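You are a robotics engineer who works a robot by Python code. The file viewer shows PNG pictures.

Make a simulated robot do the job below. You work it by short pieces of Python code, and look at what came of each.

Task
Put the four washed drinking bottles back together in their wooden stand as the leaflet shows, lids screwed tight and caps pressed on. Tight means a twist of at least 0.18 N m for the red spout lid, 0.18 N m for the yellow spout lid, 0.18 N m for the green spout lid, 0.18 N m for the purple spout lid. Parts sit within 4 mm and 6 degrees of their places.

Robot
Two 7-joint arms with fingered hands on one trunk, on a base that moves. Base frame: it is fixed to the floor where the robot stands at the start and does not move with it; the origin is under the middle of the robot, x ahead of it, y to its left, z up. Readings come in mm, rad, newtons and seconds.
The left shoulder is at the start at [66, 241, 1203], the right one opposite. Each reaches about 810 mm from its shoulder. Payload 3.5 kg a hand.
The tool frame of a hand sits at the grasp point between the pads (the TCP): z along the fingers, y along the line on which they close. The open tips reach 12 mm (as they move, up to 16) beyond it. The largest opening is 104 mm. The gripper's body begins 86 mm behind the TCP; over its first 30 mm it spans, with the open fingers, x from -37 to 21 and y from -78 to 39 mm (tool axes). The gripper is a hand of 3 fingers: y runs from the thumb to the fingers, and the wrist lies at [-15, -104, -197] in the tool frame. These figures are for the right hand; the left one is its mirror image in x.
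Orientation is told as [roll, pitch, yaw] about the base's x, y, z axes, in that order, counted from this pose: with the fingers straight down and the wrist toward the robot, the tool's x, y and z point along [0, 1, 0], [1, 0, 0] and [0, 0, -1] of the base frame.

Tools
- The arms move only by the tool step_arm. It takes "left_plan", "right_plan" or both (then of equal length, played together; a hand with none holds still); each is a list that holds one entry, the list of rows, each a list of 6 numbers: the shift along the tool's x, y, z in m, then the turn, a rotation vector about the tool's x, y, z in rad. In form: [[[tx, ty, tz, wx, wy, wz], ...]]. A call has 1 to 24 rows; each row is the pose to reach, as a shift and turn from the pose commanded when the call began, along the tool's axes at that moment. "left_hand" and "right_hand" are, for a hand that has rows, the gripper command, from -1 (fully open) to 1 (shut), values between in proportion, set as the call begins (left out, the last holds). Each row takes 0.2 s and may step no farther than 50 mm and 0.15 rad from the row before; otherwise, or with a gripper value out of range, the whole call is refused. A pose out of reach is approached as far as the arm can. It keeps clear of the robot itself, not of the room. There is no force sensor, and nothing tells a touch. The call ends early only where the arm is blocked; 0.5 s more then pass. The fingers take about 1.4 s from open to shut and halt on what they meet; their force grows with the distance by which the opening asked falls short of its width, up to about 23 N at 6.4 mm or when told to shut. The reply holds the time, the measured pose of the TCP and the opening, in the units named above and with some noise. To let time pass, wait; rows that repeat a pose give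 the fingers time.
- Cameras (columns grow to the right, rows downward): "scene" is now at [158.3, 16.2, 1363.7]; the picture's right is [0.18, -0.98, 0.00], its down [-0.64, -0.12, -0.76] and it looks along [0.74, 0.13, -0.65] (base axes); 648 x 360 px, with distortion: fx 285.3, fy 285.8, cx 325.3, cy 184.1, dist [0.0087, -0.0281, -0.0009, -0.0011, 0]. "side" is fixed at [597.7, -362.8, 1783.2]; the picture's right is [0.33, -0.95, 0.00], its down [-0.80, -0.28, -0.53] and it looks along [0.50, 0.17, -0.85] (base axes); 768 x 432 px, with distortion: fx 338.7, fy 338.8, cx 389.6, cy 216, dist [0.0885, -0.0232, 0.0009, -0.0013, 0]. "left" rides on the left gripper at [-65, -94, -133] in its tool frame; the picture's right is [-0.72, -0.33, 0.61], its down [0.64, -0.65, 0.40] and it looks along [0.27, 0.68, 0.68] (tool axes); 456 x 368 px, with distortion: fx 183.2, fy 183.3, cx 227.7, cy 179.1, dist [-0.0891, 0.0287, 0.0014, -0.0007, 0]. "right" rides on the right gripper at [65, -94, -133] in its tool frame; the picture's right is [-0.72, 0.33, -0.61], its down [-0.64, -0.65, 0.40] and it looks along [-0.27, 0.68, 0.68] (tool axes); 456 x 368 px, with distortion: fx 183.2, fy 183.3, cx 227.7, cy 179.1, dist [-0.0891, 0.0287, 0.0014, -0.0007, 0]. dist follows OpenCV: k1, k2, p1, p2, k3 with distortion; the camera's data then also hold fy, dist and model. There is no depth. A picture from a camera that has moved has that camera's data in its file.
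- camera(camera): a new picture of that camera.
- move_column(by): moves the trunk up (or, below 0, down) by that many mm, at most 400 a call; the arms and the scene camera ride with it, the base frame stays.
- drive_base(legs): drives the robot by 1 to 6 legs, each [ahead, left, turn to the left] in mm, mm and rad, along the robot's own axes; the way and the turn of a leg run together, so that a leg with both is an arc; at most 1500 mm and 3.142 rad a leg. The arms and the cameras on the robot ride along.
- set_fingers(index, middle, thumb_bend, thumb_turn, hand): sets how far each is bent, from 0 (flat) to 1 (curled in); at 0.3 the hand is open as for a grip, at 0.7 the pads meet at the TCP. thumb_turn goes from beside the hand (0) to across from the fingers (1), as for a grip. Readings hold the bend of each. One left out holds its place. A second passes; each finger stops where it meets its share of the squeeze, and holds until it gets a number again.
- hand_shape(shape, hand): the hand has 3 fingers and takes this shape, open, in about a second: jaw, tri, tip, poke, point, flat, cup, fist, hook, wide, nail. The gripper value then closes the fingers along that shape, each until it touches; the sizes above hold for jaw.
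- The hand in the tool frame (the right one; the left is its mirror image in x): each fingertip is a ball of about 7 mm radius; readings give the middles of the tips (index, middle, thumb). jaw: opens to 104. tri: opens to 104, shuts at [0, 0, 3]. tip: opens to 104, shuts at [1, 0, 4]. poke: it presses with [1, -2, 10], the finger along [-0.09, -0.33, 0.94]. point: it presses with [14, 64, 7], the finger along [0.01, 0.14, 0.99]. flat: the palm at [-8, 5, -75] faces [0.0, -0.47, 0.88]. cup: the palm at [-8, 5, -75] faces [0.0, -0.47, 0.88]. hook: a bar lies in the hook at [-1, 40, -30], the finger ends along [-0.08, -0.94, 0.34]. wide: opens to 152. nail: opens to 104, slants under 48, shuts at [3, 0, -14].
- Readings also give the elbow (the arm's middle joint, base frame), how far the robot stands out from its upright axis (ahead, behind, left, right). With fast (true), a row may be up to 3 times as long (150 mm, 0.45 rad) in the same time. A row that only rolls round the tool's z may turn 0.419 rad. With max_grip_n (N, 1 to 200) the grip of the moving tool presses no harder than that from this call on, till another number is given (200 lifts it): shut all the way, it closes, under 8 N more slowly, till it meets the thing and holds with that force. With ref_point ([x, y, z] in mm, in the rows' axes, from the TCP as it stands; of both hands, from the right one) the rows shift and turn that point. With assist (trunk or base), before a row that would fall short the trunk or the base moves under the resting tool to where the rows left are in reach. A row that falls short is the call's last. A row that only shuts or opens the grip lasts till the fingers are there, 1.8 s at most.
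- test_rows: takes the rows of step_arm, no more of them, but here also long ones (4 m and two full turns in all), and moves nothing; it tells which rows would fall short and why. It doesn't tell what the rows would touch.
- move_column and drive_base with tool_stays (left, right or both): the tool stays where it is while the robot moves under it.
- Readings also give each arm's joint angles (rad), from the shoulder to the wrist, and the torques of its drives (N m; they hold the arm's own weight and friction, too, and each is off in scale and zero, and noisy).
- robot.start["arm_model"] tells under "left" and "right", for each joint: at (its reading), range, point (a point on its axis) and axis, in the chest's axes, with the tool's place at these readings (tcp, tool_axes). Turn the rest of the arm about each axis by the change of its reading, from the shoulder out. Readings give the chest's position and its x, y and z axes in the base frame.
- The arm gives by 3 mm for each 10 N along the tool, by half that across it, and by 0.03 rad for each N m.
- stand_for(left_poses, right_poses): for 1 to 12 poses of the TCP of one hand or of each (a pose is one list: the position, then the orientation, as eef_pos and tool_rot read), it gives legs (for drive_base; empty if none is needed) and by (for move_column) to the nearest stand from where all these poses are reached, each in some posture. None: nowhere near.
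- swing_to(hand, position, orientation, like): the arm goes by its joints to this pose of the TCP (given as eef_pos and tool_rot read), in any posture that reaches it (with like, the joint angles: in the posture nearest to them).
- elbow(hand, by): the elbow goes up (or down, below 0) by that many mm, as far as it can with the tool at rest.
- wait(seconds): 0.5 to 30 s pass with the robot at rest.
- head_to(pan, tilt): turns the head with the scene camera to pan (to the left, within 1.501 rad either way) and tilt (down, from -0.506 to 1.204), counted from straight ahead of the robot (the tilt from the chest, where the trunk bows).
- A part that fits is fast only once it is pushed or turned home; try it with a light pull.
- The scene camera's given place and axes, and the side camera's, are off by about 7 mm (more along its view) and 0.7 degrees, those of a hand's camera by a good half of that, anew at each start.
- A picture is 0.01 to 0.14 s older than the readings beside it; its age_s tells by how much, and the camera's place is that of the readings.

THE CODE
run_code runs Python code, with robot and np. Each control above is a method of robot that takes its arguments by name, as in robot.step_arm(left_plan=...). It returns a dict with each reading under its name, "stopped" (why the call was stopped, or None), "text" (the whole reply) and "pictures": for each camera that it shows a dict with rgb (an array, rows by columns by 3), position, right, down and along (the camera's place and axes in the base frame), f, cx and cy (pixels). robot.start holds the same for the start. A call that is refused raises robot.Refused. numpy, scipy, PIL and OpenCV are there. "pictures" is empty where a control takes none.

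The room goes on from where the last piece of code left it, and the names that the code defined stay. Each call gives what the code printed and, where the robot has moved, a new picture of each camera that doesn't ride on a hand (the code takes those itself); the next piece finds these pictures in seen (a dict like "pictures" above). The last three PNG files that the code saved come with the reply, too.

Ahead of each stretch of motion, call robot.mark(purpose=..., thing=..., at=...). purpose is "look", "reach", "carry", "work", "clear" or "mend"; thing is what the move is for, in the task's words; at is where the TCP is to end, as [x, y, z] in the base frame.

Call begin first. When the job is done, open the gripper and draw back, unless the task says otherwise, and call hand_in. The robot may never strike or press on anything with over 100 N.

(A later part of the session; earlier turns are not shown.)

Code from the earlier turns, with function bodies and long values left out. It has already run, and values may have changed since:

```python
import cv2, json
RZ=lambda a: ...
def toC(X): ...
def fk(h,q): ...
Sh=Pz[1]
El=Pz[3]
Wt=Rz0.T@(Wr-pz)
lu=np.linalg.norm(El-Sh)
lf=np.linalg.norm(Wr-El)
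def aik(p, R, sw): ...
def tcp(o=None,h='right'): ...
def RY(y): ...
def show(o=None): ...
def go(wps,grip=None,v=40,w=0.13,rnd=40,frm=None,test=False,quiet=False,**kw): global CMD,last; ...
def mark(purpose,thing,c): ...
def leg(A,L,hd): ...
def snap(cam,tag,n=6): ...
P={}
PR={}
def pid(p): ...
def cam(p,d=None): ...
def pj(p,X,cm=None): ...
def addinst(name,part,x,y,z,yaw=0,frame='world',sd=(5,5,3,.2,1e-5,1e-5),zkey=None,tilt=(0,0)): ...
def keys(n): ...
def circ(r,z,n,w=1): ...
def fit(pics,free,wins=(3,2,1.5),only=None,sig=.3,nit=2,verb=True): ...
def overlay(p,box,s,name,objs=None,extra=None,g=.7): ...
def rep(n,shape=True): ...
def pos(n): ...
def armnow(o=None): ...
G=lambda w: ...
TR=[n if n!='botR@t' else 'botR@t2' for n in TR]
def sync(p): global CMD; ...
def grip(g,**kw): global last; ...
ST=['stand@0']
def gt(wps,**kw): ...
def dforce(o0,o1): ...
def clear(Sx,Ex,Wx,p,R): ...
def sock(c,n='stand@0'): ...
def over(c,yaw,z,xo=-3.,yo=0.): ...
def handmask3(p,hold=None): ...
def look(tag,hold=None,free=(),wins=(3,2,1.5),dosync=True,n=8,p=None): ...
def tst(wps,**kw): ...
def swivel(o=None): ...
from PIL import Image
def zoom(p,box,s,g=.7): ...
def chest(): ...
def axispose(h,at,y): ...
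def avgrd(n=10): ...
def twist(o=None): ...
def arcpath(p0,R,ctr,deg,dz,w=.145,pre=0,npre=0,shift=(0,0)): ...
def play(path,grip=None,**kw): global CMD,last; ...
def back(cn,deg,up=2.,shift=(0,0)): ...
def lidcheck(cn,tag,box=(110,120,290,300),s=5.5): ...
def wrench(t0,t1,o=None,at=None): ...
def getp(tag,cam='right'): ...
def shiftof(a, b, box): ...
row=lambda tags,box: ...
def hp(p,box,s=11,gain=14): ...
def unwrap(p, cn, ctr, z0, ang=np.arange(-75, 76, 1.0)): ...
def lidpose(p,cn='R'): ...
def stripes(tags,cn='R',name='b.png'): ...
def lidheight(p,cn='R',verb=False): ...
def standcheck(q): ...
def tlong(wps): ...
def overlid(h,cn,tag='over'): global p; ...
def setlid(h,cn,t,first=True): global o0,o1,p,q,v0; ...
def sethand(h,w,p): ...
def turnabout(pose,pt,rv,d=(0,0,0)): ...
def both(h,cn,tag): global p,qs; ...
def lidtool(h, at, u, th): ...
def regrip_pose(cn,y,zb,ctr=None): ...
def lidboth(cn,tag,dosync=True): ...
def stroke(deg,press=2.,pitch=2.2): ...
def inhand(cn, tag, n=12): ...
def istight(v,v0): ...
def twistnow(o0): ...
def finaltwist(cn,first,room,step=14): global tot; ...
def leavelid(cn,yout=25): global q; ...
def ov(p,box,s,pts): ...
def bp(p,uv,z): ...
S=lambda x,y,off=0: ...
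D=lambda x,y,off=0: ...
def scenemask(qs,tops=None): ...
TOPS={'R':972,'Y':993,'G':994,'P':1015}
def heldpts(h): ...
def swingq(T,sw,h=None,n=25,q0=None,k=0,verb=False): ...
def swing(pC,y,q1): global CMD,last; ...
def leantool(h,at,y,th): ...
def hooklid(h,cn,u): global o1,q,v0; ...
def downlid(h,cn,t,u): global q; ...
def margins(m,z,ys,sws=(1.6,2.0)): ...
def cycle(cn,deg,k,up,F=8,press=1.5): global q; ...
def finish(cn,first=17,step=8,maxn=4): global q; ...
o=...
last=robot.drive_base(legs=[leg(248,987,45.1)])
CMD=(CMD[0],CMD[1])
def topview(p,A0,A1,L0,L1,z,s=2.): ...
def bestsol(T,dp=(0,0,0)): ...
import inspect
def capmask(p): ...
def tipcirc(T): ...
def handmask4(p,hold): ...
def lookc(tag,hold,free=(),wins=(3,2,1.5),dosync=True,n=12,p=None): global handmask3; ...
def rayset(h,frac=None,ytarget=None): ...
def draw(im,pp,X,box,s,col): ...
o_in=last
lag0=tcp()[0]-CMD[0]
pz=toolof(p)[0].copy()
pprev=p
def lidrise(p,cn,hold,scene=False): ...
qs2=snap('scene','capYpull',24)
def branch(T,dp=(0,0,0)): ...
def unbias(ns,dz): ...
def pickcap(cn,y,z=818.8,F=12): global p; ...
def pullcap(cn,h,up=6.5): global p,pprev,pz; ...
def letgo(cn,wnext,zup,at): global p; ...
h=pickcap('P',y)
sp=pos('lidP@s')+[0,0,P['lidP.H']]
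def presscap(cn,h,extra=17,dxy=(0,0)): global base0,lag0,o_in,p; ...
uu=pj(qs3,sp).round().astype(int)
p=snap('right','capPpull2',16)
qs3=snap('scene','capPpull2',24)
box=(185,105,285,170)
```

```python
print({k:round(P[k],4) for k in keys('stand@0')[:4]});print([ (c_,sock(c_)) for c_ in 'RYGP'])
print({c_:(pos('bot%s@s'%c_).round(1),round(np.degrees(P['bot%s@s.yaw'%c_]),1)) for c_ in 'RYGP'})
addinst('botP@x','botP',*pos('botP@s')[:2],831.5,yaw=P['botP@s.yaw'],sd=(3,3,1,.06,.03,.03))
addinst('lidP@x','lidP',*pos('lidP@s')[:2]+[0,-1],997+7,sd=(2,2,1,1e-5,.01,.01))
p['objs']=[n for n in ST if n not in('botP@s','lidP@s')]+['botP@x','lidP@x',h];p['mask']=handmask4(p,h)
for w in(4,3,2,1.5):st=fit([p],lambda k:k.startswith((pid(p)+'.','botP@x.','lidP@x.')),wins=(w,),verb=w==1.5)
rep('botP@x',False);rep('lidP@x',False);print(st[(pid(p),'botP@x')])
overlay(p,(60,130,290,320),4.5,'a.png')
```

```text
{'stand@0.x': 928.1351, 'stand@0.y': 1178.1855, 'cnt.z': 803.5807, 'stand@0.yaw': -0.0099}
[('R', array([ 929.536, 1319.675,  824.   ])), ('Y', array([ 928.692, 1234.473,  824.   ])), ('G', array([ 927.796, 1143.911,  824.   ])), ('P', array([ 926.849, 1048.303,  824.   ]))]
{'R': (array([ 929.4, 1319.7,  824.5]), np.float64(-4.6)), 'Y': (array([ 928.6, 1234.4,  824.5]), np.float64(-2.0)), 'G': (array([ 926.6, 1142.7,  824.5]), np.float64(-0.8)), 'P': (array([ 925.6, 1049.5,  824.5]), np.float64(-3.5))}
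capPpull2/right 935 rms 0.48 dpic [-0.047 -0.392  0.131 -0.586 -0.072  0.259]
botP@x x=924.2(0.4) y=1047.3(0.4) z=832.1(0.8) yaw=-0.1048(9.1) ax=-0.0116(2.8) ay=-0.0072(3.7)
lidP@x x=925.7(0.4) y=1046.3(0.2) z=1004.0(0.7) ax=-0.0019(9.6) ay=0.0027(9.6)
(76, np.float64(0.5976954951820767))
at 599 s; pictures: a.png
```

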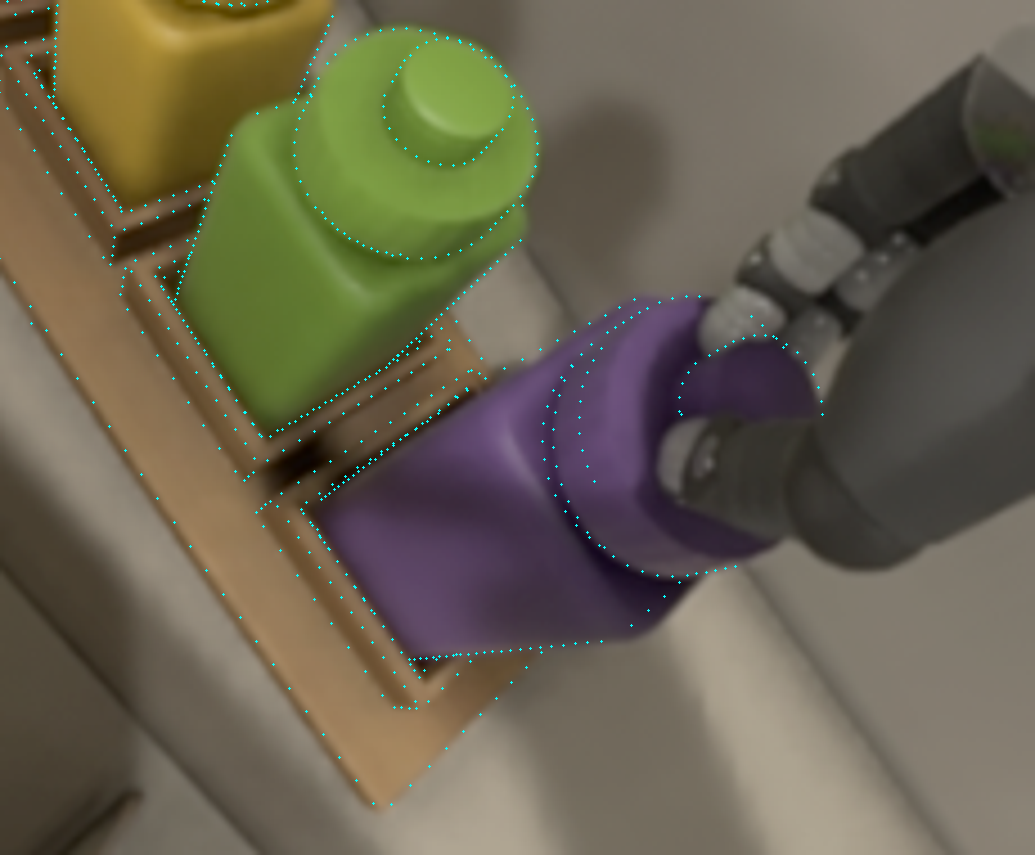

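```python
T1=turnabout(CMD,np.r_[pos('lidP@x')[:2],CMD[0][2]],[0,0,np.radians(3.5)],d=np.array([.4,1.4,-3]))
go([T1,(np.r_[T1[0][:2],pz[2]-2.5],T1[1])],v=3,w=.03,rnd=1)
print('lag',tcp()[0]-CMD[0]-lag0,'force',dforce(o_in,last))
mark('clear','purple cap',[925,1054,1066])
grip(G(40))
go([(np.r_[tcp()[0][:2],1066],CMD[1])],v=20)
n='capP@s';l='lidP@s';z0=pos(l)[2]
addinst(n,'capP',sp[0],sp[1],sp[2]-12,sd=(1,1,2,1e-5,.03,.03));ST.append(n)
for k,s in zip([l+'.x',l+'.y',l+'.z','botP@s.x','botP@s.y','botP@s.yaw'],(1.5,1.5,.5,1.5,1.5,.06)):PR[k]=(P[k],s)
p=snap('right','capPout',16);p['objs']=TR+ST;p['mask']=handmask3(p)
for w in(4,3,2,1.5):st=fit([p],lambda k:k.startswith((pid(p)+'.',n+'.',l+'.x',l+'.y',l+'.z','botP@s.x','botP@s.y')),wins=(w,),verb=w==1.5)
for a in(n,l,'botP@s'):rep(a,False)
sync(p);overlay(p,(60,130,290,320),4.5,'a.png');TOPS['P']=1036
```

```text
t 600.8 stop None tcp [ 925.2 1055.1 1031.8] yaw 23.3 z-axis [ 0.004  0.002 -1.   ] w 16.5 elbow [ 741.  740. 1211.] base [247.4 982.2] 45.1 chest z 1205.8
   q [ 1.784  1.307 -1.59   1.852  1.073 -1.244  1.004] tau [ 5.78 -1.6   4.12 -0.49  0.4  -0.04  0.1 ]
lag [-0.397 -0.323  5.681] force [2.716 0.009 2.438]
   grip t 602.6 w 43.1 [[6.5, 29.6, 4.1], [-11.2, 27.9, 3.2], [-0.3, -28.5, 2.8]] None
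t 604.1 stop None tcp [ 924.2 1054.2 1065.3] yaw 23.3 z-axis [-0.     0.003 -1.   ] w 39.3 elbow [ 745.  740. 1220.] base [247.4 982.2] 45.1 chest z 1205.7
   q [ 1.834  1.295 -1.538  1.836  1.131 -1.328  0.955] tau [ 7.13 -1.08  5.34 -0.6  -0.35  0.18  0.18]
capPout/right 936 rms 0.47 dpic [ 0.33  -0.137  1.272  0.609  0.938  0.133]
capP@s x=927.4(0.8) y=1050.2(0.4) z=1021.6(1.0) ax=-0.0093(29.4) ay=-0.0006(29.4)
lidP@s x=925.9(0.3) y=1048.2(0.2) z=997.0(0.4) yaw=-0.0000(10.0) ax=0.0006(3.6) ay=-0.0017(3.8)
botP@s x=924.3(0.3) y=1049.6(0.2) z=824.5(1.0) yaw=-0.0241(9.1)
   sync: actual-cmd [-0.43 -0.97 -1.29] [-2.6 -1.2  2.4]  reading-actual [ 0.4  -1.17  0.59]
at 604 s; pictures: scene, side, a.png
```

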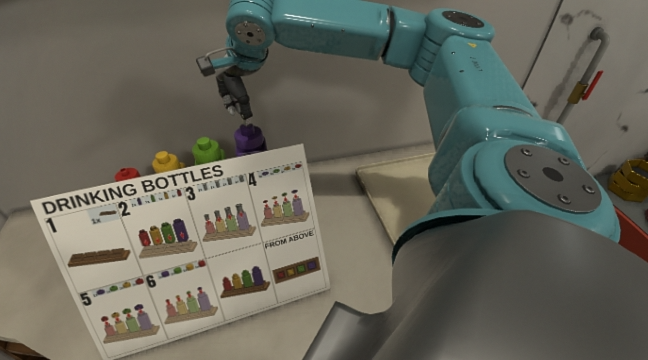

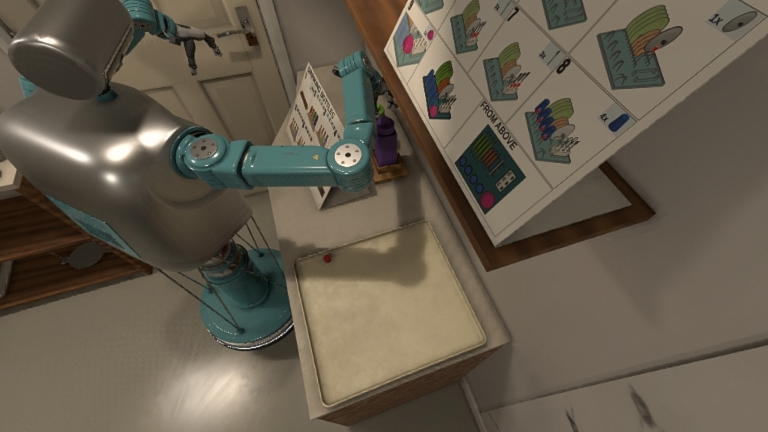

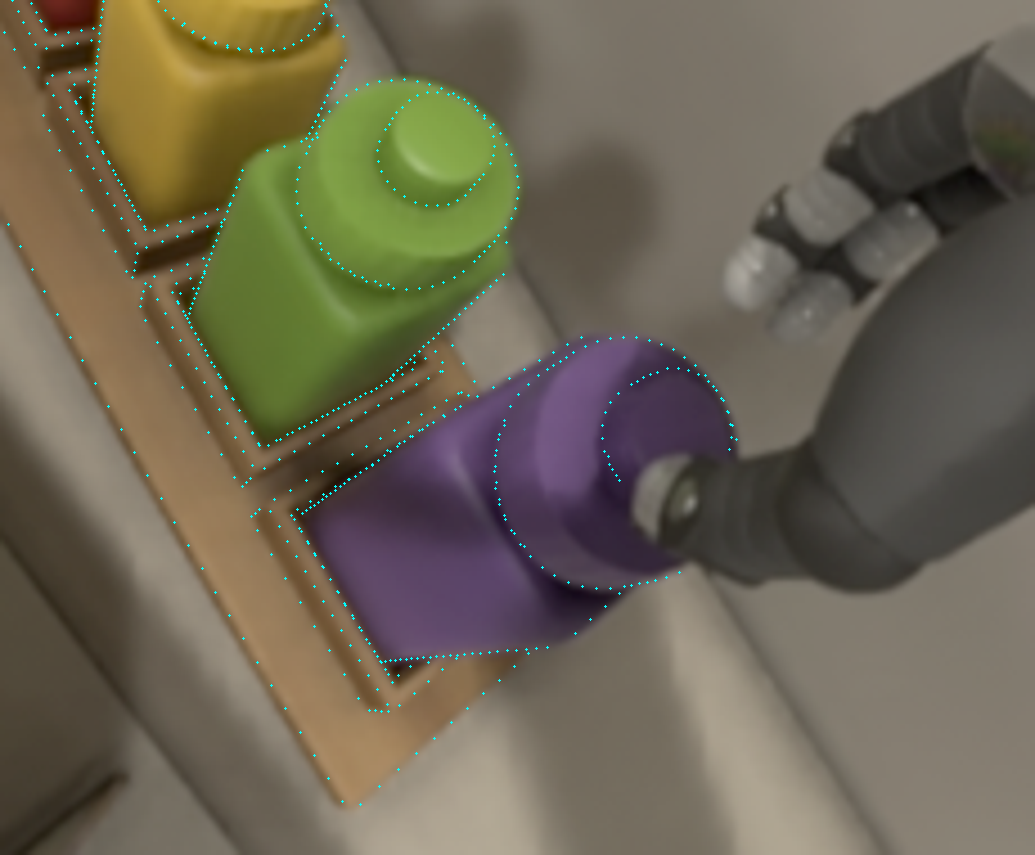

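```python
qs4=snap('scene','capPout',24)
Image.fromarray(zoom(qs4,(105,110,285,190),9)).save('a.png')
Image.fromarray(zoom(p,(170,195,250,275),11,.55)).save('b.png')
Rk,pk=chest();c=pos('capR@t');spR=pos('lidR@s')+[0,0,P['lidR.H']];print(c,spR,pk)
def bbest(T,dp,cur=True):
    o=[(s[1],sw,s[0]) for sw in np.arange(-.4,3.15,.1) for s in aik(Rk.T@(T[0]-pk-np.array(dp)),Rk.T@T[1],sw) if (s[0][0]>0 and s[0][2]<0 and s[0][4]>0)==cur]
    if not o:return '  --     '
    b=max(o,key=lambda a:a[0]);return '%5.2f@%3.1f'%b[:2]
for dp in [(0,0,0),(0,0,40),(0,0,80),(0,50,0),(0,86,0),(0,130,0),(0,180,0),(0,86,40),(0,130,40)]:
    print(dp,'cur',[bbest((over(c,yy,819),RY(yy)),dp) for yy in(-15,0,10,20)],'oth',[bbest((over(c,yy,819),RY(yy)),dp,False) for yy in(0,10)],'spout',[bbest((over(spR,yy,971),RY(yy)),dp) for yy in(20,40,60)])
```

```text
[626.138 745.39  804.378] [ 929.497 1319.736  970.423] [ 281.705 1017.095 1205.7  ]
(0, 0, 0) cur ['-0.06@2.9', '-0.01@3.0', ' 0.04@3.1', ' 0.08@3.1'] oth ['-0.01@-0.4', ' 0.04@-0.4'] spout [' 0.75@1.6', ' 0.85@1.6', ' 0.77@0.9']
(0, 0, 40) cur ['-0.23@1.8', '-0.19@2.0', '-0.16@2.1', '-0.13@3.1'] oth [' 0.12@1.1', ' 0.16@1.2'] spout [' 0.73@1.6', ' 0.82@1.5', ' 0.72@0.8']
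(0, 0, 80) cur ['-0.29@1.7', '-0.25@1.9', '-0.23@2.0', '-0.18@2.0'] oth [' 0.21@1.2', ' 0.22@1.2'] spout [' 0.67@1.3', ' 0.75@1.1', ' 0.63@0.6']
(0, 50, 0) cur [' 0.04@3.1', ' 0.03@3.1', ' 0.04@3.1', ' 0.07@3.1'] oth [' 0.11@-0.3', ' 0.16@1.2'] spout [' 0.84@1.7', ' 0.97@1.5', ' 1.06@1.5']
(0, 86, 0) cur [' 0.02@3.1', ' 0.00@3.1', ' 0.01@3.1', ' 0.03@2.6'] oth [' 0.19@-0.1', ' 0.19@1.2'] spout [' 0.82@1.7', ' 0.96@1.5', ' 1.08@1.5']
(0, 130, 0) cur ['-0.00@2.6', ' 0.01@2.6', ' 0.02@2.6', ' 0.03@2.6'] oth [' 0.25@0.1', ' 0.26@0.2'] spout [' 0.79@1.6', ' 0.96@1.5', ' 1.09@1.5']
(0, 180, 0) cur [' 0.00@2.6', '-0.00@2.7', ' 0.00@2.7', ' 0.02@2.6'] oth [' 0.33@0.2', ' 0.34@0.4'] spout [' 0.81@1.6', ' 0.89@1.4', ' 0.99@1.4']
(0, 86, 40) cur ['-0.12@2.3', '-0.10@2.4', '-0.07@2.4', '-0.05@2.4'] oth [' 0.22@-0.3', ' 0.21@-0.1'] spout [' 0.85@1.6', ' 1.02@1.5', ' 1.11@1.4']
(0, 130, 40) cur ['-0.08@2.4', '-0.07@2.4', '-0.06@2.5', '-0.05@2.5'] oth [' 0.28@-0.1', ' 0.26@0.1'] spout [' 0.85@1.6', ' 1.02@1.5', ' 1.12@1.5']
at 604 s; pictures: a.png, b.png
```

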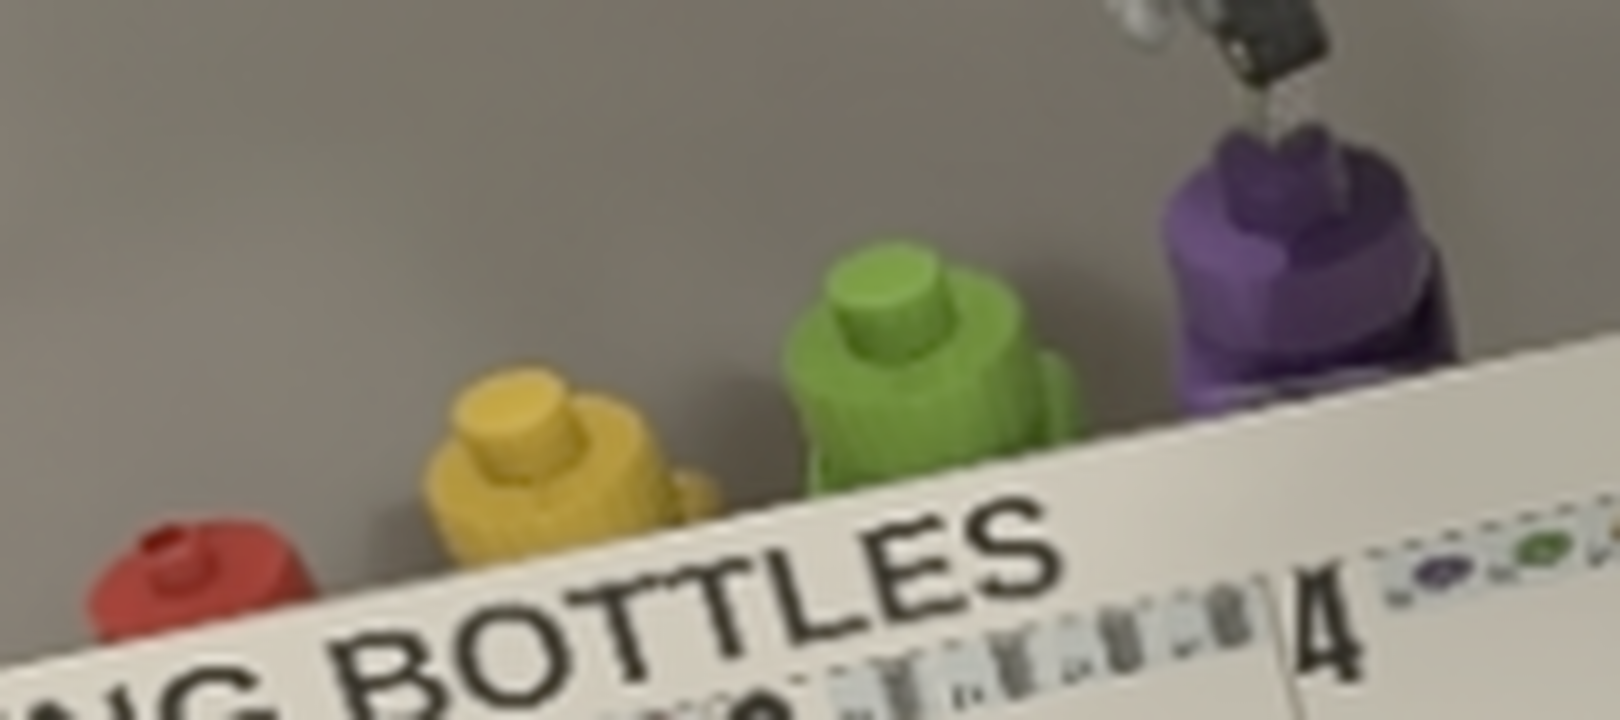

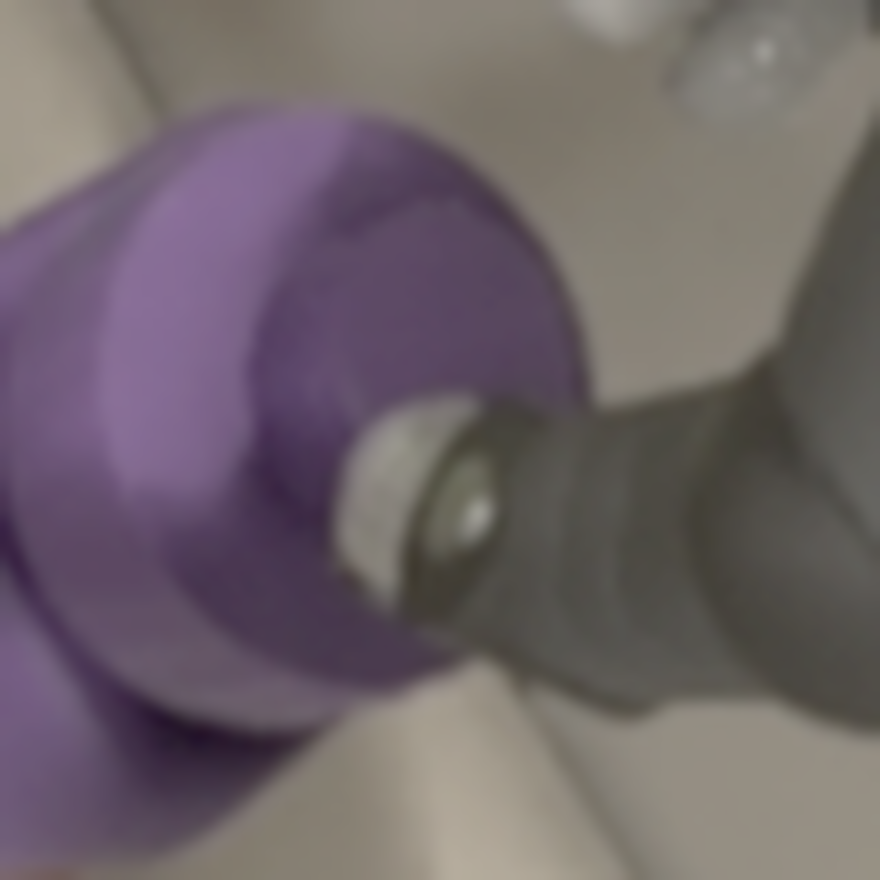

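```python
print(np.round(robot.start['arm_model']['right']['range'],2).tolist())
for sw in (1.2,1.6,2.0,2.4,2.8,3.1):
    for s in aik(Rk.T@(over(c,10,819)-pk),Rk.T@RY(10),sw):print(sw,np.round(s[0],2),round(s[1],2))
B0=np.array([247.4,982.2,0])
def chestat(dA,dL,dh,dz):
    Q=RZ(np.radians(dh));return Q@Rk,B0+Q@(pk-B0)+[dA,dL,dz]
def bb(T,ch,cur=True,sws=np.arange(.6,2.75,.15)):
    o=[(s[1],sw,s[0]) for sw in sws for s in aik(ch[0].T@(T[0]-ch[1]),ch[0].T@T[1],sw) if (s[0][0]>0 and s[0][2]<0 and s[0][4]>0)==cur]
    return max(o,key=lambda a:a[0]) if o else (-9,0,None)
res=[]
for dA in(0,-60,-120):
  for dL in(-60,0,60,120):
    for dh in(0,-15,-30,-45):
      for dz in(0,-40,-80):
        ch=chestat(dA,dL,dh,dz);a=bb((over(c,5,819),RY(5)),ch)
        if a[0]>.1:
            b=bb((over(spR,40,971),RY(40)),ch,sws=np.arange(1.3,2.1,.2));res.append((round(a[0],2),round(a[1],1),round(b[0],2),dA,dL,dh,dz))
for r in sorted(res,key=lambda r:-min(r[0],r[2]))[:25]:print([float(v) for v in r])
```

```text
[[-1.15, 2.97], [-0.4, 2.57], [-2.57, 2.57], [0.03, 2.51], [-2.86, 2.86], [-2.01, 2.01], [-3.0, 3.0]]
1.2 [-1.   -0.23  0.88  2.48  0.75 -0.85 -0.11] 0.04
1.2 [-1.   -0.23  0.88  2.48 -2.39  0.85  3.03] -0.03
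1.2 [ 2.14 -2.92 -2.26  2.48  0.75 -0.85 -0.11] -2.51
1.2 [ 2.14 -2.92 -2.26  2.48 -2.39  0.85  3.03] -2.51
1.6 [-1.26  0.03  0.69  2.48  0.5  -0.62  0.36] -0.11
1.6 [-1.26  0.03  0.69  2.48 -2.64  0.62 -2.78] -0.11
1.6 [ 1.88  3.11 -2.45  2.48  0.5  -0.62  0.36] -0.54
1.6 [ 1.88  3.11 -2.45  2.48 -2.64  0.62 -2.78] -0.54
2.0 [-1.47  0.33  0.56  2.48 -0.   -0.52  1.07] -0.32
2.0 [-1.47  0.33  0.56  2.48  3.14  0.52 -2.07] -0.32
2.0 [ 1.67  2.81 -2.58  2.48 -0.   -0.52  1.07] -0.25
2.0 [ 1.67  2.81 -2.58  2.48  3.14  0.52 -2.07] -0.27
2.4 [-1.68  0.65  0.5   2.48 -0.51 -0.62  1.77] -0.53
2.4 [-1.68  0.65  0.5   2.48  2.64  0.62 -1.37] -0.53
2.4 [ 1.46  2.49 -2.65  2.48 -0.51 -0.62  1.77] -0.08
2.4 [ 1.46  2.49 -2.65  2.48  2.64  0.62 -1.37] -0.08
2.8 [-1.94  0.97  0.52  2.48 -0.76 -0.86  2.24] -0.78
2.8 [-1.94  0.97  0.52  2.48  2.38  0.86 -0.91] -0.78
2.8 [ 1.21  2.17 -2.62  2.48 -0.76 -0.86  2.24] -0.06
2.8 [ 1.21  2.17 -2.62  2.48  2.38  0.86 -0.91] -0.06
3.1 [-2.27  1.2   0.69  2.48 -0.83 -1.07  2.48] -1.11
3.1 [-2.27  1.2   0.69  2.48  2.31  1.07 -0.66] -1.11
3.1 [ 0.87  1.95 -2.45  2.48 -0.83 -1.07  2.48] 0.04
3.1 [ 0.87  1.95 -2.45  2.48  2.31  1.07 -0.66] 0.04
[0.35, 2.7, 0.49, -120.0, 120.0, 0.0, 0.0]
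[0.32, 2.7, 0.51, -120.0, 120.0, 0.0, -40.0]
[0.24, 2.1, 0.28, -60.0, 120.0, -15.0, -40.0]
[0.23, 2.4, 0.79, 0.0, 120.0, -15.0, 0.0]
[0.21, 2.7, 0.78, -60.0, 60.0, 0.0, 0.0]
[0.21, 2.7, 0.47, -120.0, 120.0, 0.0, -80.0]
[0.19, 2.7, 0.99, -60.0, 120.0, 0.0, -40.0]
[0.33, 2.7, 0.17, -60.0, 120.0, -15.0, 0.0]
[0.16, 2.7, 1.05, -60.0, 120.0, 0.0, 0.0]
[0.14, 2.6, 0.8, -60.0, 60.0, 0.0, -40.0]
[0.13, 2.4, 0.79, 0.0, 120.0, -15.0, -40.0]
[0.18, 0.6, -9.0, 0.0, -60.0, -45.0, 0.0]
[0.17, 0.9, -9.0, 0.0, 0.0, -45.0, 0.0]
[0.21, 1.5, -9.0, 0.0, 60.0, -45.0, 0.0]
[0.11, 1.5, -9.0, 0.0, 60.0, -45.0, -40.0]
[0.21, 2.0, -9.0, 0.0, 120.0, -30.0, 0.0]
[0.11, 1.4, -9.0, 0.0, 120.0, -30.0, -40.0]
[0.3, 1.8, -9.0, 0.0, 120.0, -45.0, 0.0]
[0.13, 1.7, -9.0, 0.0, 120.0, -45.0, -80.0]
[0.17, 1.2, -9.0, -60.0, -60.0, -30.0, 0.0]
[0.37, 0.6, -9.0, -60.0, -60.0, -45.0, 0.0]
[0.28, 0.6, -9.0, -60.0, -60.0, -45.0, -40.0]
[0.21, 0.6, -9.0, -60.0, -60.0, -45.0, -80.0]
[0.18, 1.7, -9.0, -60.0, 0.0, -30.0, 0.0]
[0.36, 0.6, -9.0, -60.0, 0.0, -45.0, 0.0]
at 604 s; pictures: none, as the robot has not moved
```

```python
def tab(T,ch,sws):
    o=[]
    for sw in sws:
        for s in aik(ch[0].T@(T[0]-ch[1]),ch[0].T@T[1],sw):
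            if s[0][0]>0 and s[0][2]<0 and -1.2<s[0][4]<2.4:o.append('%.1f:%.2f'%(sw,s[1]))
    return ' '.join(o)
def pred(T,ch,sw):
    s=aik(ch[0].T@(T[0]-ch[1]),ch[0].T@T[1],sw)
    if not s:return None
    W=T[0]+T[1]@Wt;S_=ch[0]@Sh+ch[1];E=ch[0]@s[0][2]+ch[1]
    return int(np.linalg.norm(W-S_)),E.round(0),{k:int(v) for k,v in clear(S_,E,W,*T).items()}
for d4 in[(-86,86,0,0),(-100,100,0,0),(-40,110,-10,0),(0,120,-15,0)]:
    ch=chestat(*d4);print(d4)
    for z in(819,880):print('  cap',z,tab((over(c,8,z),RY(8)),ch,np.arange(1.6,3.15,.2)))
    print('  ',pred((over(c,8,819),RY(8)),ch,2.6))
    for yy in(25,45):print('  spout',yy,pred((over(spR,yy,969),RY(yy)),ch,1.5))
print(toC(last['left_eef_pos']) if 'left_eef_pos' in last else [k for k in last if k.startswith('left')]);print({k:last[k] for k in last if 'stands' in k or 'out' in k})
sd=snap('side','preR',4);im=(255*(sd['rgb']/255.)**.6).astype('u1').copy()
for d,col in(((0,0),(0,255,0)),((-86,86),(255,0,0))):
    for a in pj(sd,circ(270,0,60)[0]+B0+[*d,20]):cv2.circle(im,(int(a[0]),int(a[1])),1,col,-1)
Image.fromarray(cv2.resize(im[:,:450],None,fx=2.2,fy=2.2,interpolation=cv2.INTER_CUBIC)).save('a.png')
```

```text
(-86, 86, 0, 0)
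  cap 819 1.6:-0.24 1.8:-0.14 2.0:-0.02 2.2:0.10 2.4:0.22 2.6:0.25 2.6:0.25 2.8:0.25 2.8:0.33 3.0:0.08 3.0:0.37
  cap 880 1.6:-0.27 1.8:-0.19 2.0:-0.10 2.2:-0.01 2.4:0.09 2.6:0.18 2.6:0.18 2.8:0.13 2.8:0.25 3.0:-0.04 3.0:0.25
   (328, array([ 452.,  664., 1281.]), {'up': 376, 'fore': 261, 'hand': 175, 'cam': 201, 'wall': 472, 'shelf': 327})
  spout 25 (559, array([ 666., 1046., 1180.]), {'up': 117, 'fore': 66, 'hand': 76, 'cam': 36, 'wall': 157, 'shelf': 169})
  spout 45 (565, array([ 669., 1037., 1181.]), {'up': 117, 'fore': 67, 'hand': 90, 'cam': 34, 'wall': 132, 'shelf': 167})
(-100, 100, 0, 0)
  cap 819 1.6:-0.20 1.8:-0.10 2.0:0.01 2.2:0.12 2.4:0.24 2.6:0.28 2.6:0.28 2.8:0.16 2.8:0.36 3.0:-0.01 3.0:0.44
  cap 880 1.6:-0.23 1.8:-0.15 2.0:-0.07 2.2:0.02 2.4:0.11 2.6:0.19 2.6:0.19 2.8:0.02 2.8:0.27 3.0:-0.13 3.0:0.32
   (344, array([ 444.,  679., 1281.]), {'up': 385, 'fore': 261, 'hand': 175, 'cam': 201, 'wall': 472, 'shelf': 334})
  spout 25 (563, array([ 653., 1057., 1181.]), {'up': 127, 'fore': 66, 'hand': 76, 'cam': 36, 'wall': 157, 'shelf': 169})
  spout 45 (570, array([ 654., 1053., 1182.]), {'up': 127, 'fore': 67, 'hand': 90, 'cam': 34, 'wall': 132, 'shelf': 167})
(-40, 110, -10, 0)
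  cap 819 1.6:-0.15 1.8:-0.03 2.0:0.09 2.2:0.21 2.4:0.27 2.6:0.30 2.6:0.30 2.8:0.30 2.8:0.30 3.0:0.18 3.0:0.30
  cap 880 1.6:-0.18 1.8:-0.09 2.0:0.00 2.2:0.10 2.4:0.17 2.6:0.17 2.6:0.17 2.8:0.17 2.8:0.17 3.0:0.07 3.0:0.17
   (311, array([ 459.,  648., 1279.]), {'up': 358, 'fore': 261, 'hand': 175, 'cam': 201, 'wall': 472, 'shelf': 320})
  spout 25 (549, array([ 689., 1029., 1177.]), {'up': 100, 'fore': 65, 'hand': 76, 'cam': 36, 'wall': 157, 'shelf': 169})
  spout 45 (553, array([ 693., 1016., 1178.]), {'up': 99, 'fore': 66, 'hand': 90, 'cam': 34, 'wall': 132, 'shelf': 167})
(0, 120, -15, 0)
  cap 819 1.6:-0.16 1.8:-0.04 2.0:0.08 2.2:0.20 2.4:0.24 2.6:0.24 2.6:0.24 2.8:0.24 2.8:0.24 3.0:0.24 3.0:0.24
  cap 880 1.6:-0.20 1.8:-0.10 2.0:-0.00 2.2:0.09 2.4:0.11 2.6:0.11 2.6:0.11 2.8:0.11 2.8:0.11 3.0:0.11 3.0:0.11
   (297, array([ 461.,  637., 1276.]), {'up': 336, 'fore': 261, 'hand': 175, 'cam': 201, 'wall': 472, 'shelf': 319})
  spout 25 (532, array([ 717., 1013., 1173.]), {'up': 82, 'fore': 64, 'hand': 76, 'cam': 36, 'wall': 157, 'shelf': 169})
  spout 45 (535, array([ 721.,  997., 1174.]), {'up': 81, 'fore': 66, 'hand': 90, 'cam': 34, 'wall': 132, 'shelf': 168})
[ 433.883 1457.241 1070.6  ]
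{"right joints allow a turn about the tool's z of": [2.269, -2.094], 'stands out': [585.0, 240.0, 506.0, 586.0]}
at 604 s; pictures: a.png
```

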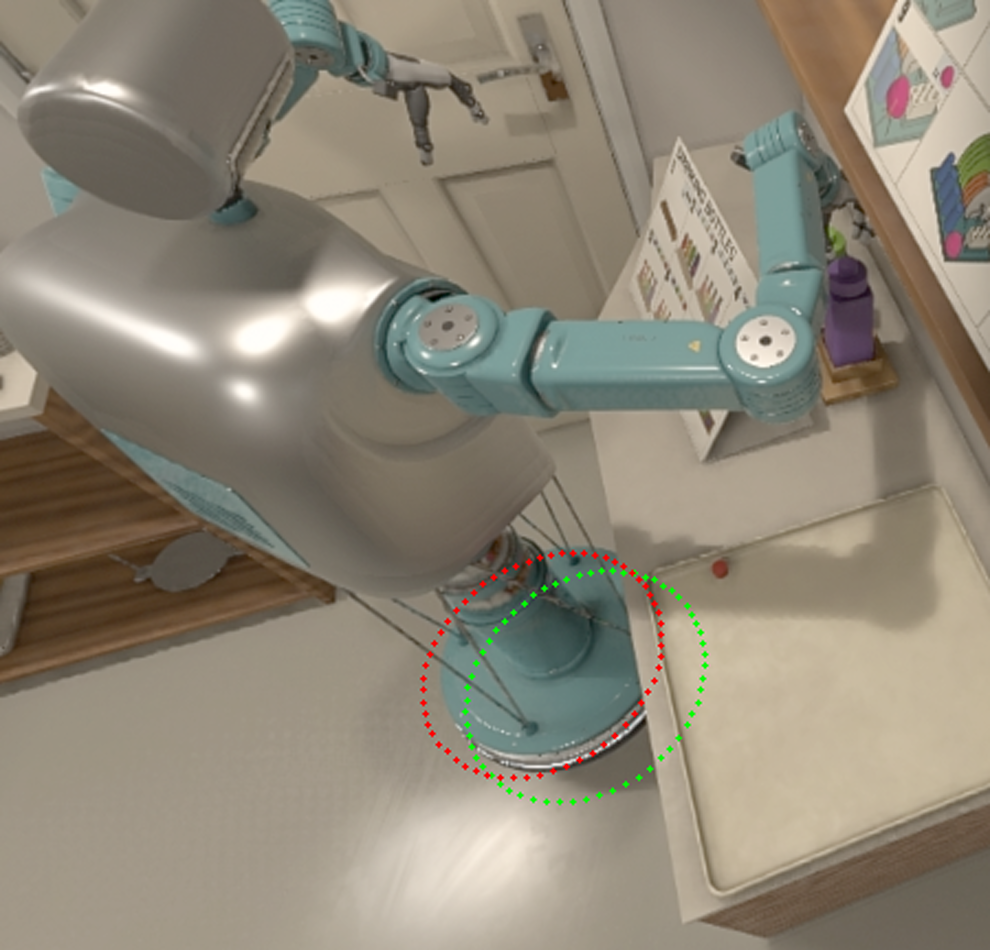

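```python
def hit(pp,u,z):
    K=np.array([[pp['f'],0,pp['cx']],[0,pp['fy'],pp['cy']],[0,0,1]]);x=cv2.undistortPoints(np.array([[u]],float),K,np.array(pp['dist'],float))[0,0]
    o,R=cam(pp);d=R.T@np.r_[x,1];return (o+d*(z-o[2])/d[2]).round(0)
print('cabinet floor corner',hit(sd,(151,273),0),hit(sd,(0,314),0),'door foot',hit(sd,(255,196),0),hit(sd,(268,191),0))
for z in(700,800,900,1000):print('cabinet top corner',z,hit(sd,(19,186),z),hit(sd,(22,172),z))
print('left elbow',toC(last['left_elbow']) if 'left_elbow' in last else [k for k in last if 'elbow' in k])
d4=(-40,110,-10,0)
def back(pt,yaw):
    Q=RZ(np.radians(-d4[2]));return (B0+Q@(np.array(pt,float)-B0-[d4[0],d4[1],0]),Q@RY(yaw))
out=[((905,900,1050),22),((830,740,990),18)]
Wc=[back((700,745,930),10),back(over(c,8,880),8),back(over(c,8,839),8),back(over(c,8,819),8)]
Wr=[back(over(c,8,880),8),back((760,760,960),20),back((900,900,1062),35),back((922,1040,1068),42),back((927,1200,1052),45),back(over(spR,45,1020),45),back(over(spR,45,955),45)]
print(tlong(out+Wc));print(tlong(out+Wc+Wr))
```

```text
cabinet floor corner [-312. 1402.    0.] [-977. 1419.    0.] door foot [ 277. 1744.    0.] [ 360. 1757.    0.]
cabinet top corner 700 [-376. 1488.  700.] [-378. 1560.  700.]
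cabinet top corner 800 [-281. 1374.  800.] [-283. 1440.  800.]
cabinet top corner 900 [-187. 1260.  900.] [-188. 1319.  900.]
cabinet top corner 1000 [ -92. 1146. 1000.] [ -93. 1199. 1000.]
left elbow [ 140.183 1489.087 1105.   ]
every row is in reach
every row is in reach
at 604 s; pictures: scene, side
```

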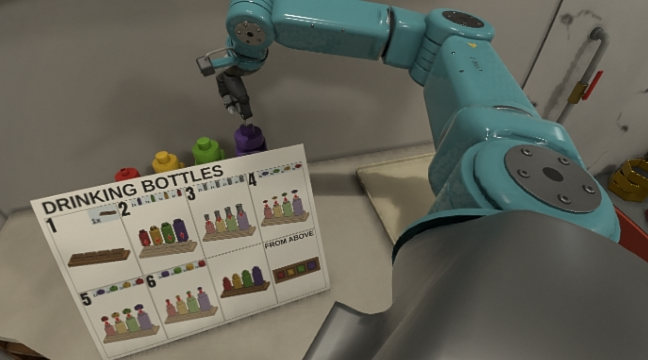

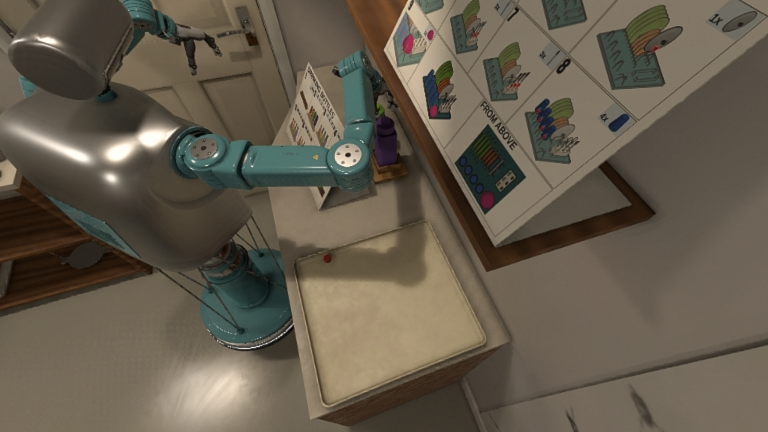

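```python
d4=(-50,100,-10,0);ch=chestat(*d4)
print(tab((over(c,8,819),RY(8)),ch,np.arange(2,3.15,.2)),'|',pred((over(spR,45,955),RY(45)),ch,1.5))
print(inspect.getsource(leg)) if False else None
mark('reach','red cap',over(c,8,819))
gt([((915,950,1062),22),((820,720,990),18)],rnd=40,v=44,grip=G(35))
o=leg(197.4,1082.2,35.1);print(type(o))
```

```text
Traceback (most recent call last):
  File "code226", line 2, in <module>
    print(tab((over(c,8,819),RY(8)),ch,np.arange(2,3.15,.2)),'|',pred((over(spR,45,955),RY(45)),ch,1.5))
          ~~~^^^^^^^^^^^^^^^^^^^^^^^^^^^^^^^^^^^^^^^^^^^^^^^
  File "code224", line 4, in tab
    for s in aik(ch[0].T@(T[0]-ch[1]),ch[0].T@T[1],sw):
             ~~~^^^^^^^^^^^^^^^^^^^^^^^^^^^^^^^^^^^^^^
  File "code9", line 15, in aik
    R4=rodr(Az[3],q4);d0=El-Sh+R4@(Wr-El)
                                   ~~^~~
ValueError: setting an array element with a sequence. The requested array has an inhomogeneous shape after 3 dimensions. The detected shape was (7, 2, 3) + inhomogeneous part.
at 604 s; pictures: none, as the robot has not moved
```

```python
am=robot.start['arm_model']['right'];print(np.round(am['point'],1).tolist());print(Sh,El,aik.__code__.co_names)
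Wr=np.array(am['point'][5],float);print('from Wt:',np.array(am['tcp'])+np.array(am['tool_axes']).T@Wt,Wr)
sw_=swivel()[0];T_=tcp();print(np.round(last['right_joint angles'],2),[np.round(s[0],2) for s in aik(Rk.T@(T_[0]-pk),Rk.T@T_[1],sw_)])
mine={'Wc','out','back','hit','pred','tab','bb','sd','res','B0','d4','ch','draw','u','uu','T1','W1','W2','branch','o','bbest','spR','spP','sp','box','im','im0','st','pz','lag','f','d','n','l','z0','k','s','w','a','b','t','R','T','W','q','q2','c','h','y','r','dp','dA','dL','dh','dz'}
import types
for nm,fn in list(globals().items()):
    if isinstance(fn,types.FunctionType):
        import dis
        g={i.argval for i in dis.get_instructions(fn) if i.opname=='LOAD_GLOBAL'}&mine
        if g:print(nm,g)
```

```text
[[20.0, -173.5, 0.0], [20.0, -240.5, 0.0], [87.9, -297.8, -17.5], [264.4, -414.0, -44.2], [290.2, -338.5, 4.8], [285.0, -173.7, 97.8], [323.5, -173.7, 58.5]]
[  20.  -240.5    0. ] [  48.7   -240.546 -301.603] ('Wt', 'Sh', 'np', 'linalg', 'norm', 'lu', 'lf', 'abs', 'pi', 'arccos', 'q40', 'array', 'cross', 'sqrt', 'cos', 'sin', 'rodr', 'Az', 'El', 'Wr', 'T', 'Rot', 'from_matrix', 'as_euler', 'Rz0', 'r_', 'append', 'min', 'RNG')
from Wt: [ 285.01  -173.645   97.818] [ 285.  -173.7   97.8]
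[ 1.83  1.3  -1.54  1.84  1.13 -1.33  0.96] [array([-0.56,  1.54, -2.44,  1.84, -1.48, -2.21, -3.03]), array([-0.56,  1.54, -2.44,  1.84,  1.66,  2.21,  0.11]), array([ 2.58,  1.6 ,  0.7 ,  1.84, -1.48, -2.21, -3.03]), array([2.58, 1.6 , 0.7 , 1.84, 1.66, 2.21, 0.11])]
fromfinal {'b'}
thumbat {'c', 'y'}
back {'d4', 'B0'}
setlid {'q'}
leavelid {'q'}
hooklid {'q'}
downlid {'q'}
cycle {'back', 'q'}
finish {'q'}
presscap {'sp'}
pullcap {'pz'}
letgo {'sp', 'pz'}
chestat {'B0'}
at 604 s; pictures: none, as the robot has not moved
```

```python
p_,R_,Pj_,A_=fk('right',np.zeros(7));print(Pj_.round(2),El,lu,lf)
Wr=Pj_[5].copy();print(np.linalg.norm(Wr-El),np.linalg.norm(El-Sh))
print(np.round(last['right_joint angles'],2),[np.round(s[0],2) for s in aik(Rk.T@(T_[0]-pk),Rk.T@T_[1],sw_)])
print(tab((over(c,8,819),RY(8)),chestat(-40,110,-10,0),np.arange(1.6,3.15,.2)))
print(tab((over(c,8,819),RY(8)),ch,np.arange(2,3.15,.2)),'|',pred((over(spR,45,955),RY(45)),ch,1.5))
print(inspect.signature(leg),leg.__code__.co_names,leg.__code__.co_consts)
```

```text
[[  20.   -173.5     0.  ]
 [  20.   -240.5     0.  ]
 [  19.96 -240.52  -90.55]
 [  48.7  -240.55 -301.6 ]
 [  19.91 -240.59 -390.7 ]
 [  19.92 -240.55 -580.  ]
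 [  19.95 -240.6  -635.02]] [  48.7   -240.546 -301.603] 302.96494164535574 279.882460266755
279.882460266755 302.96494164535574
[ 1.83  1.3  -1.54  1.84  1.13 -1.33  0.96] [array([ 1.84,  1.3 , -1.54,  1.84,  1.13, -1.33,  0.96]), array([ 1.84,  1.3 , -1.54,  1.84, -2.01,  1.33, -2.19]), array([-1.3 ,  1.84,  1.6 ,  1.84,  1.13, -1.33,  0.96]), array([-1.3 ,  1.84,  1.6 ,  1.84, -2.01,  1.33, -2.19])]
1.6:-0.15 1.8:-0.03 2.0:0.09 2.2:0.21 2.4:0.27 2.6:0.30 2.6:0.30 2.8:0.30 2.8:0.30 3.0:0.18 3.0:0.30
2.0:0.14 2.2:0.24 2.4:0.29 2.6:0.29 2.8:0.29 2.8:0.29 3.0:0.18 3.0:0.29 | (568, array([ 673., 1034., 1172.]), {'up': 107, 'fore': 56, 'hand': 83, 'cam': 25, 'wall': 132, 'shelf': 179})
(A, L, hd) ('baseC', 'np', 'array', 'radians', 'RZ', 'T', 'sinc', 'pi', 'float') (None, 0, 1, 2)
at 604 s; pictures: none, as the robot has not moved
```

```python
mark('reach','red cap',over(c,8,819))
gt([((915,950,1062),22),((820,720,990),18)],rnd=40,v=44,grip=G(35))
lg=leg(207.4,1092.2,35.1);print(lg)
last=robot.drive_base(legs=[lg]);CMD=tcp();show();armnow()
Rk,pk=chest();print(pk)
for sw in(2.3,2.5,2.7):
    q1,cl=swingq((over(c,8,862),RY(8)),sw) if False else (None,None)
    print(sw,[(np.round(s[0],2),round(s[1],2)) for s in aik(Rk.T@(over(c,8,862)-pk),Rk.T@RY(8),sw) if s[0][0]>0])
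```

```text
t 606.6 stop None tcp [821.5 717.6 990. ] yaw 18.2 z-axis [-0.001 -0.001 -1.   ] w 35.3 elbow [ 472.  559. 1173.] base [247.4 982.2] 45.1 chest z 1207.8
   q [ 1.836  2.44  -1.665  2.166  1.337 -0.998  0.237] tau [-2.27 -2.14  5.19 -0.09  0.06  0.27  0.2 ]
   swivel 1.36 D 323 clear {'up': 315, 'fore': 266, 'hand': 203, 'cam': 197, 'wall': 270, 'shelf': 169}
[40.27210314090785, 110.01967633097176, -0.1744699850830529]
t 608.1 stop None tcp [726.4 730.9 990.7] yaw 7.9 z-axis [-0.003 -0.    -1.   ] w 35.5 elbow [ 354.  635. 1175.] base [ 208.  1088.4] 35.07 chest z 1209.1
   q [ 1.836  2.438 -1.663  2.168  1.335 -1.002  0.241] tau [-2.36 -1.95  5.19 -0.32  0.05  0.28  0.17]
   swivel 1.36 D 323 clear {'up': 362, 'fore': 278, 'hand': 198, 'cam': 216, 'wall': 372, 'shelf': 225}
[ 245.567 1120.102 1209.1  ]
2.3 [(array([ 1.2 ,  2.37, -2.15,  2.3 , -0.21, -0.31,  1.75]), np.float64(0.2)), (array([ 1.2 ,  2.37, -2.15,  2.3 ,  2.94,  0.31, -1.39]), np.float64(-0.07))]
2.5 [(array([ 0.98,  2.28, -2.09,  2.3 , -0.62, -0.38,  2.27]), np.float64(0.21)), (array([ 0.98,  2.28, -2.09,  2.3 ,  2.52,  0.38, -0.88]), np.float64(0.21))]
2.7 [(array([ 0.72,  2.2 , -1.98,  2.3 , -0.85, -0.51,  2.59]), np.float64(0.21)), (array([ 0.72,  2.2 , -1.98,  2.3 ,  2.29,  0.51, -0.55]), np.float64(0.21))]
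at 608 s; pictures: scene, side
```

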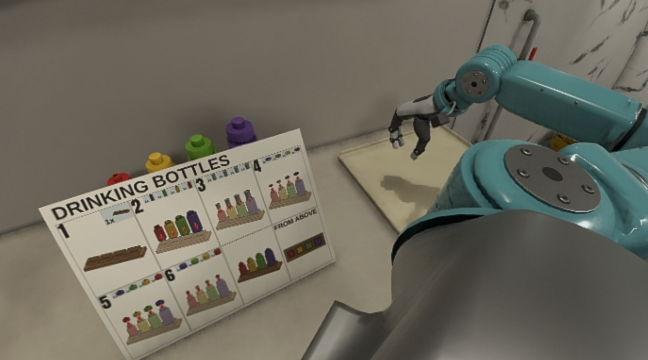

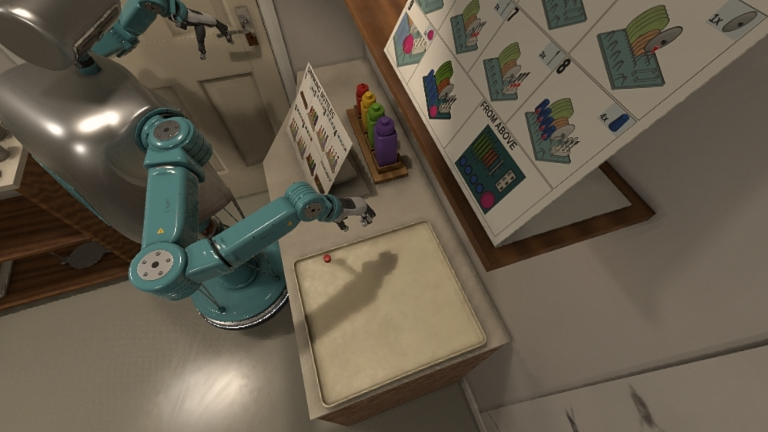

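```python
y=8;T=(over(c,y,865),RY(y))
for sw in(2.2,2.3):
    ss=aik(Rk.T@(T[0]-pk),Rk.T@T[1],sw);k=[i for i,s in enumerate(ss) if s[0][0]>0 and s[0][5]<0][0]
    q1,cl=swingq(T,sw,None,n=9,k=k,verb=sw==2.3);print(sw,q1.round(2),cl)
for sw in(2.0,2.1,2.2,2.3,2.4):print(sw,[(np.round(s[0],2),round(s[1],2)) for s in aik(Rk.T@(over(c,y,819)-pk),Rk.T@RY(y),sw) if s[0][0]>0 and s[0][5]<0])
```

```text
2.2 [ 1.29  2.42 -2.16  2.31  0.08 -0.3   1.43] {'up': 362, 'fore': 256, 'hand': 186, 'cam': 186, 'wall': 372, 'shelf': 225, 'bot': 310, 'low': 46, 'tipleaf': 181, 'tipwall': 292, 'up-tilt': -8}
0.00 [726. 733. 991.] [ 353.  637. 1175.] {'up': 362, 'fore': 278, 'hand': 196, 'cam': 215, 'wall': 372, 'shelf': 225, 'bot': 310, 'low': 172, 'tipleaf': 202, 'tipwall': 293, 'up-tilt': 0}
0.12 [730. 716. 972.] [ 354.  636. 1190.] {'up': 362, 'fore': 267, 'hand': 201, 'cam': 199, 'wall': 374, 'shelf': 241, 'bot': 325, 'low': 153, 'tipleaf': 222, 'tipwall': 290, 'up-tilt': -4}
0.25 [731. 704. 956.] [ 356.  635. 1205.] {'up': 362, 'fore': 259, 'hand': 204, 'cam': 189, 'wall': 379, 'shelf': 259, 'bot': 337, 'low': 138, 'tipleaf': 237, 'tipwall': 289, 'up-tilt': -7}
0.38 [729. 698. 942.] [ 358.  635. 1220.] {'up': 362, 'fore': 254, 'hand': 204, 'cam': 182, 'wall': 388, 'shelf': 279, 'bot': 344, 'low': 123, 'tipleaf': 244, 'tipwall': 290, 'up-tilt': -10}
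0.50 [723. 699. 928.] [ 361.  636. 1235.] {'up': 362, 'fore': 253, 'hand': 202, 'cam': 181, 'wall': 399, 'shelf': 301, 'bot': 345, 'low': 108, 'tipleaf': 243, 'tipwall': 296, 'up-tilt': -11}
0.62 [711. 706. 913.] [ 365.  637. 1249.] {'up': 362, 'fore': 255, 'hand': 198, 'cam': 183, 'wall': 414, 'shelf': 323, 'bot': 344, 'low': 93, 'tipleaf': 234, 'tipwall': 308, 'up-tilt': -11}
0.75 [692. 718. 897.] [ 369.  639. 1263.] {'up': 362, 'fore': 260, 'hand': 192, 'cam': 190, 'wall': 431, 'shelf': 343, 'bot': 342, 'low': 77, 'tipleaf': 218, 'tipwall': 327, 'up-tilt': -9}
0.88 [663. 733. 881.] [ 374.  641. 1277.] {'up': 362, 'fore': 268, 'hand': 187, 'cam': 202, 'wall': 451, 'shelf': 359, 'bot': 345, 'low': 61, 'tipleaf': 199, 'tipwall': 355, 'up-tilt': -5}
1.00 [626. 748. 865.] [ 380.  644. 1290.] {'up': 362, 'fore': 279, 'hand': 186, 'cam': 221, 'wall': 472, 'shelf': 368, 'bot': 357, 'low': 46, 'tipleaf': 181, 'tipwall': 393, 'up-tilt': 0}
2.3 [ 1.19  2.37 -2.14  2.31 -0.19 -0.3   1.75] {'up': 362, 'fore': 253, 'hand': 186, 'cam': 181, 'wall': 372, 'shelf': 225, 'bot': 310, 'low': 46, 'tipleaf': 181, 'tipwall': 289, 'up-tilt': -11}
2.0 [(array([ 1.61,  2.46, -2.36,  2.21,  0.32, -0.35,  1.01]), np.float64(0.1))]
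2.1 [(array([ 1.53,  2.4 , -2.36,  2.21,  0.1 , -0.33,  1.28]), np.float64(0.16))]
2.2 [(array([ 1.44,  2.34, -2.35,  2.21, -0.14, -0.33,  1.57]), np.float64(0.21))]
2.3 [(array([ 1.35,  2.28, -2.34,  2.21, -0.35, -0.35,  1.84]), np.float64(0.23))]
2.4 [(array([ 1.25,  2.22, -2.31,  2.21, -0.53, -0.39,  2.07]), np.float64(0.26))]
at 608 s; pictures: none, as the robot has not moved
```

```python
T=(over(c,y,858),RY(y));ss=aik(Rk.T@(T[0]-pk),Rk.T@T[1],2.2);q1=[s[0] for s in ss if s[0][0]>0 and s[0][5]<0][0];print(q1.round(2))
swing(T[0],y,q1)
p=look('capRpre',free=['capR@t'],n=12);print('moved',pos('capR@t')-c);overlay(p,(60,100,340,320),3.5,'b.png')
c=pos('capR@t');print(tst([(over(c,y,823),y),(over(c,y,819),y)],v=10))
```

```text
[ 1.31  2.41 -2.19  2.29  0.04 -0.3   1.45]
t 610.4 stop None tcp [624.4 749.  857.6] yaw 8.0 z-axis [ 0.001 -0.001 -1.   ] w 35.5 elbow [ 356.  640. 1267.] base [ 207.9 1088.9] 34.96 chest z 1207.4
   q [ 1.326  2.424 -2.192  2.304  0.082 -0.307  1.396] tau [-2.81  3.36  3.3   0.19  0.12 -0.09  0.12]
   swivel 2.18 D 289 clear {'up': 360, 'fore': 276, 'hand': 184, 'cam': 218, 'wall': 474, 'shelf': 384}
capRpre/right 126 rms 0.52 dpic [ 0.137 -0.376 -0.271  1.391 -0.045  0.545]
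capR@t x=625.7(0.5) y=746.1(0.5) z=804.4(1.0)
moved [-0.433  0.674  0.   ]
(6, 'every row is in reach')
at 610 s; pictures: scene, side, b.png
```

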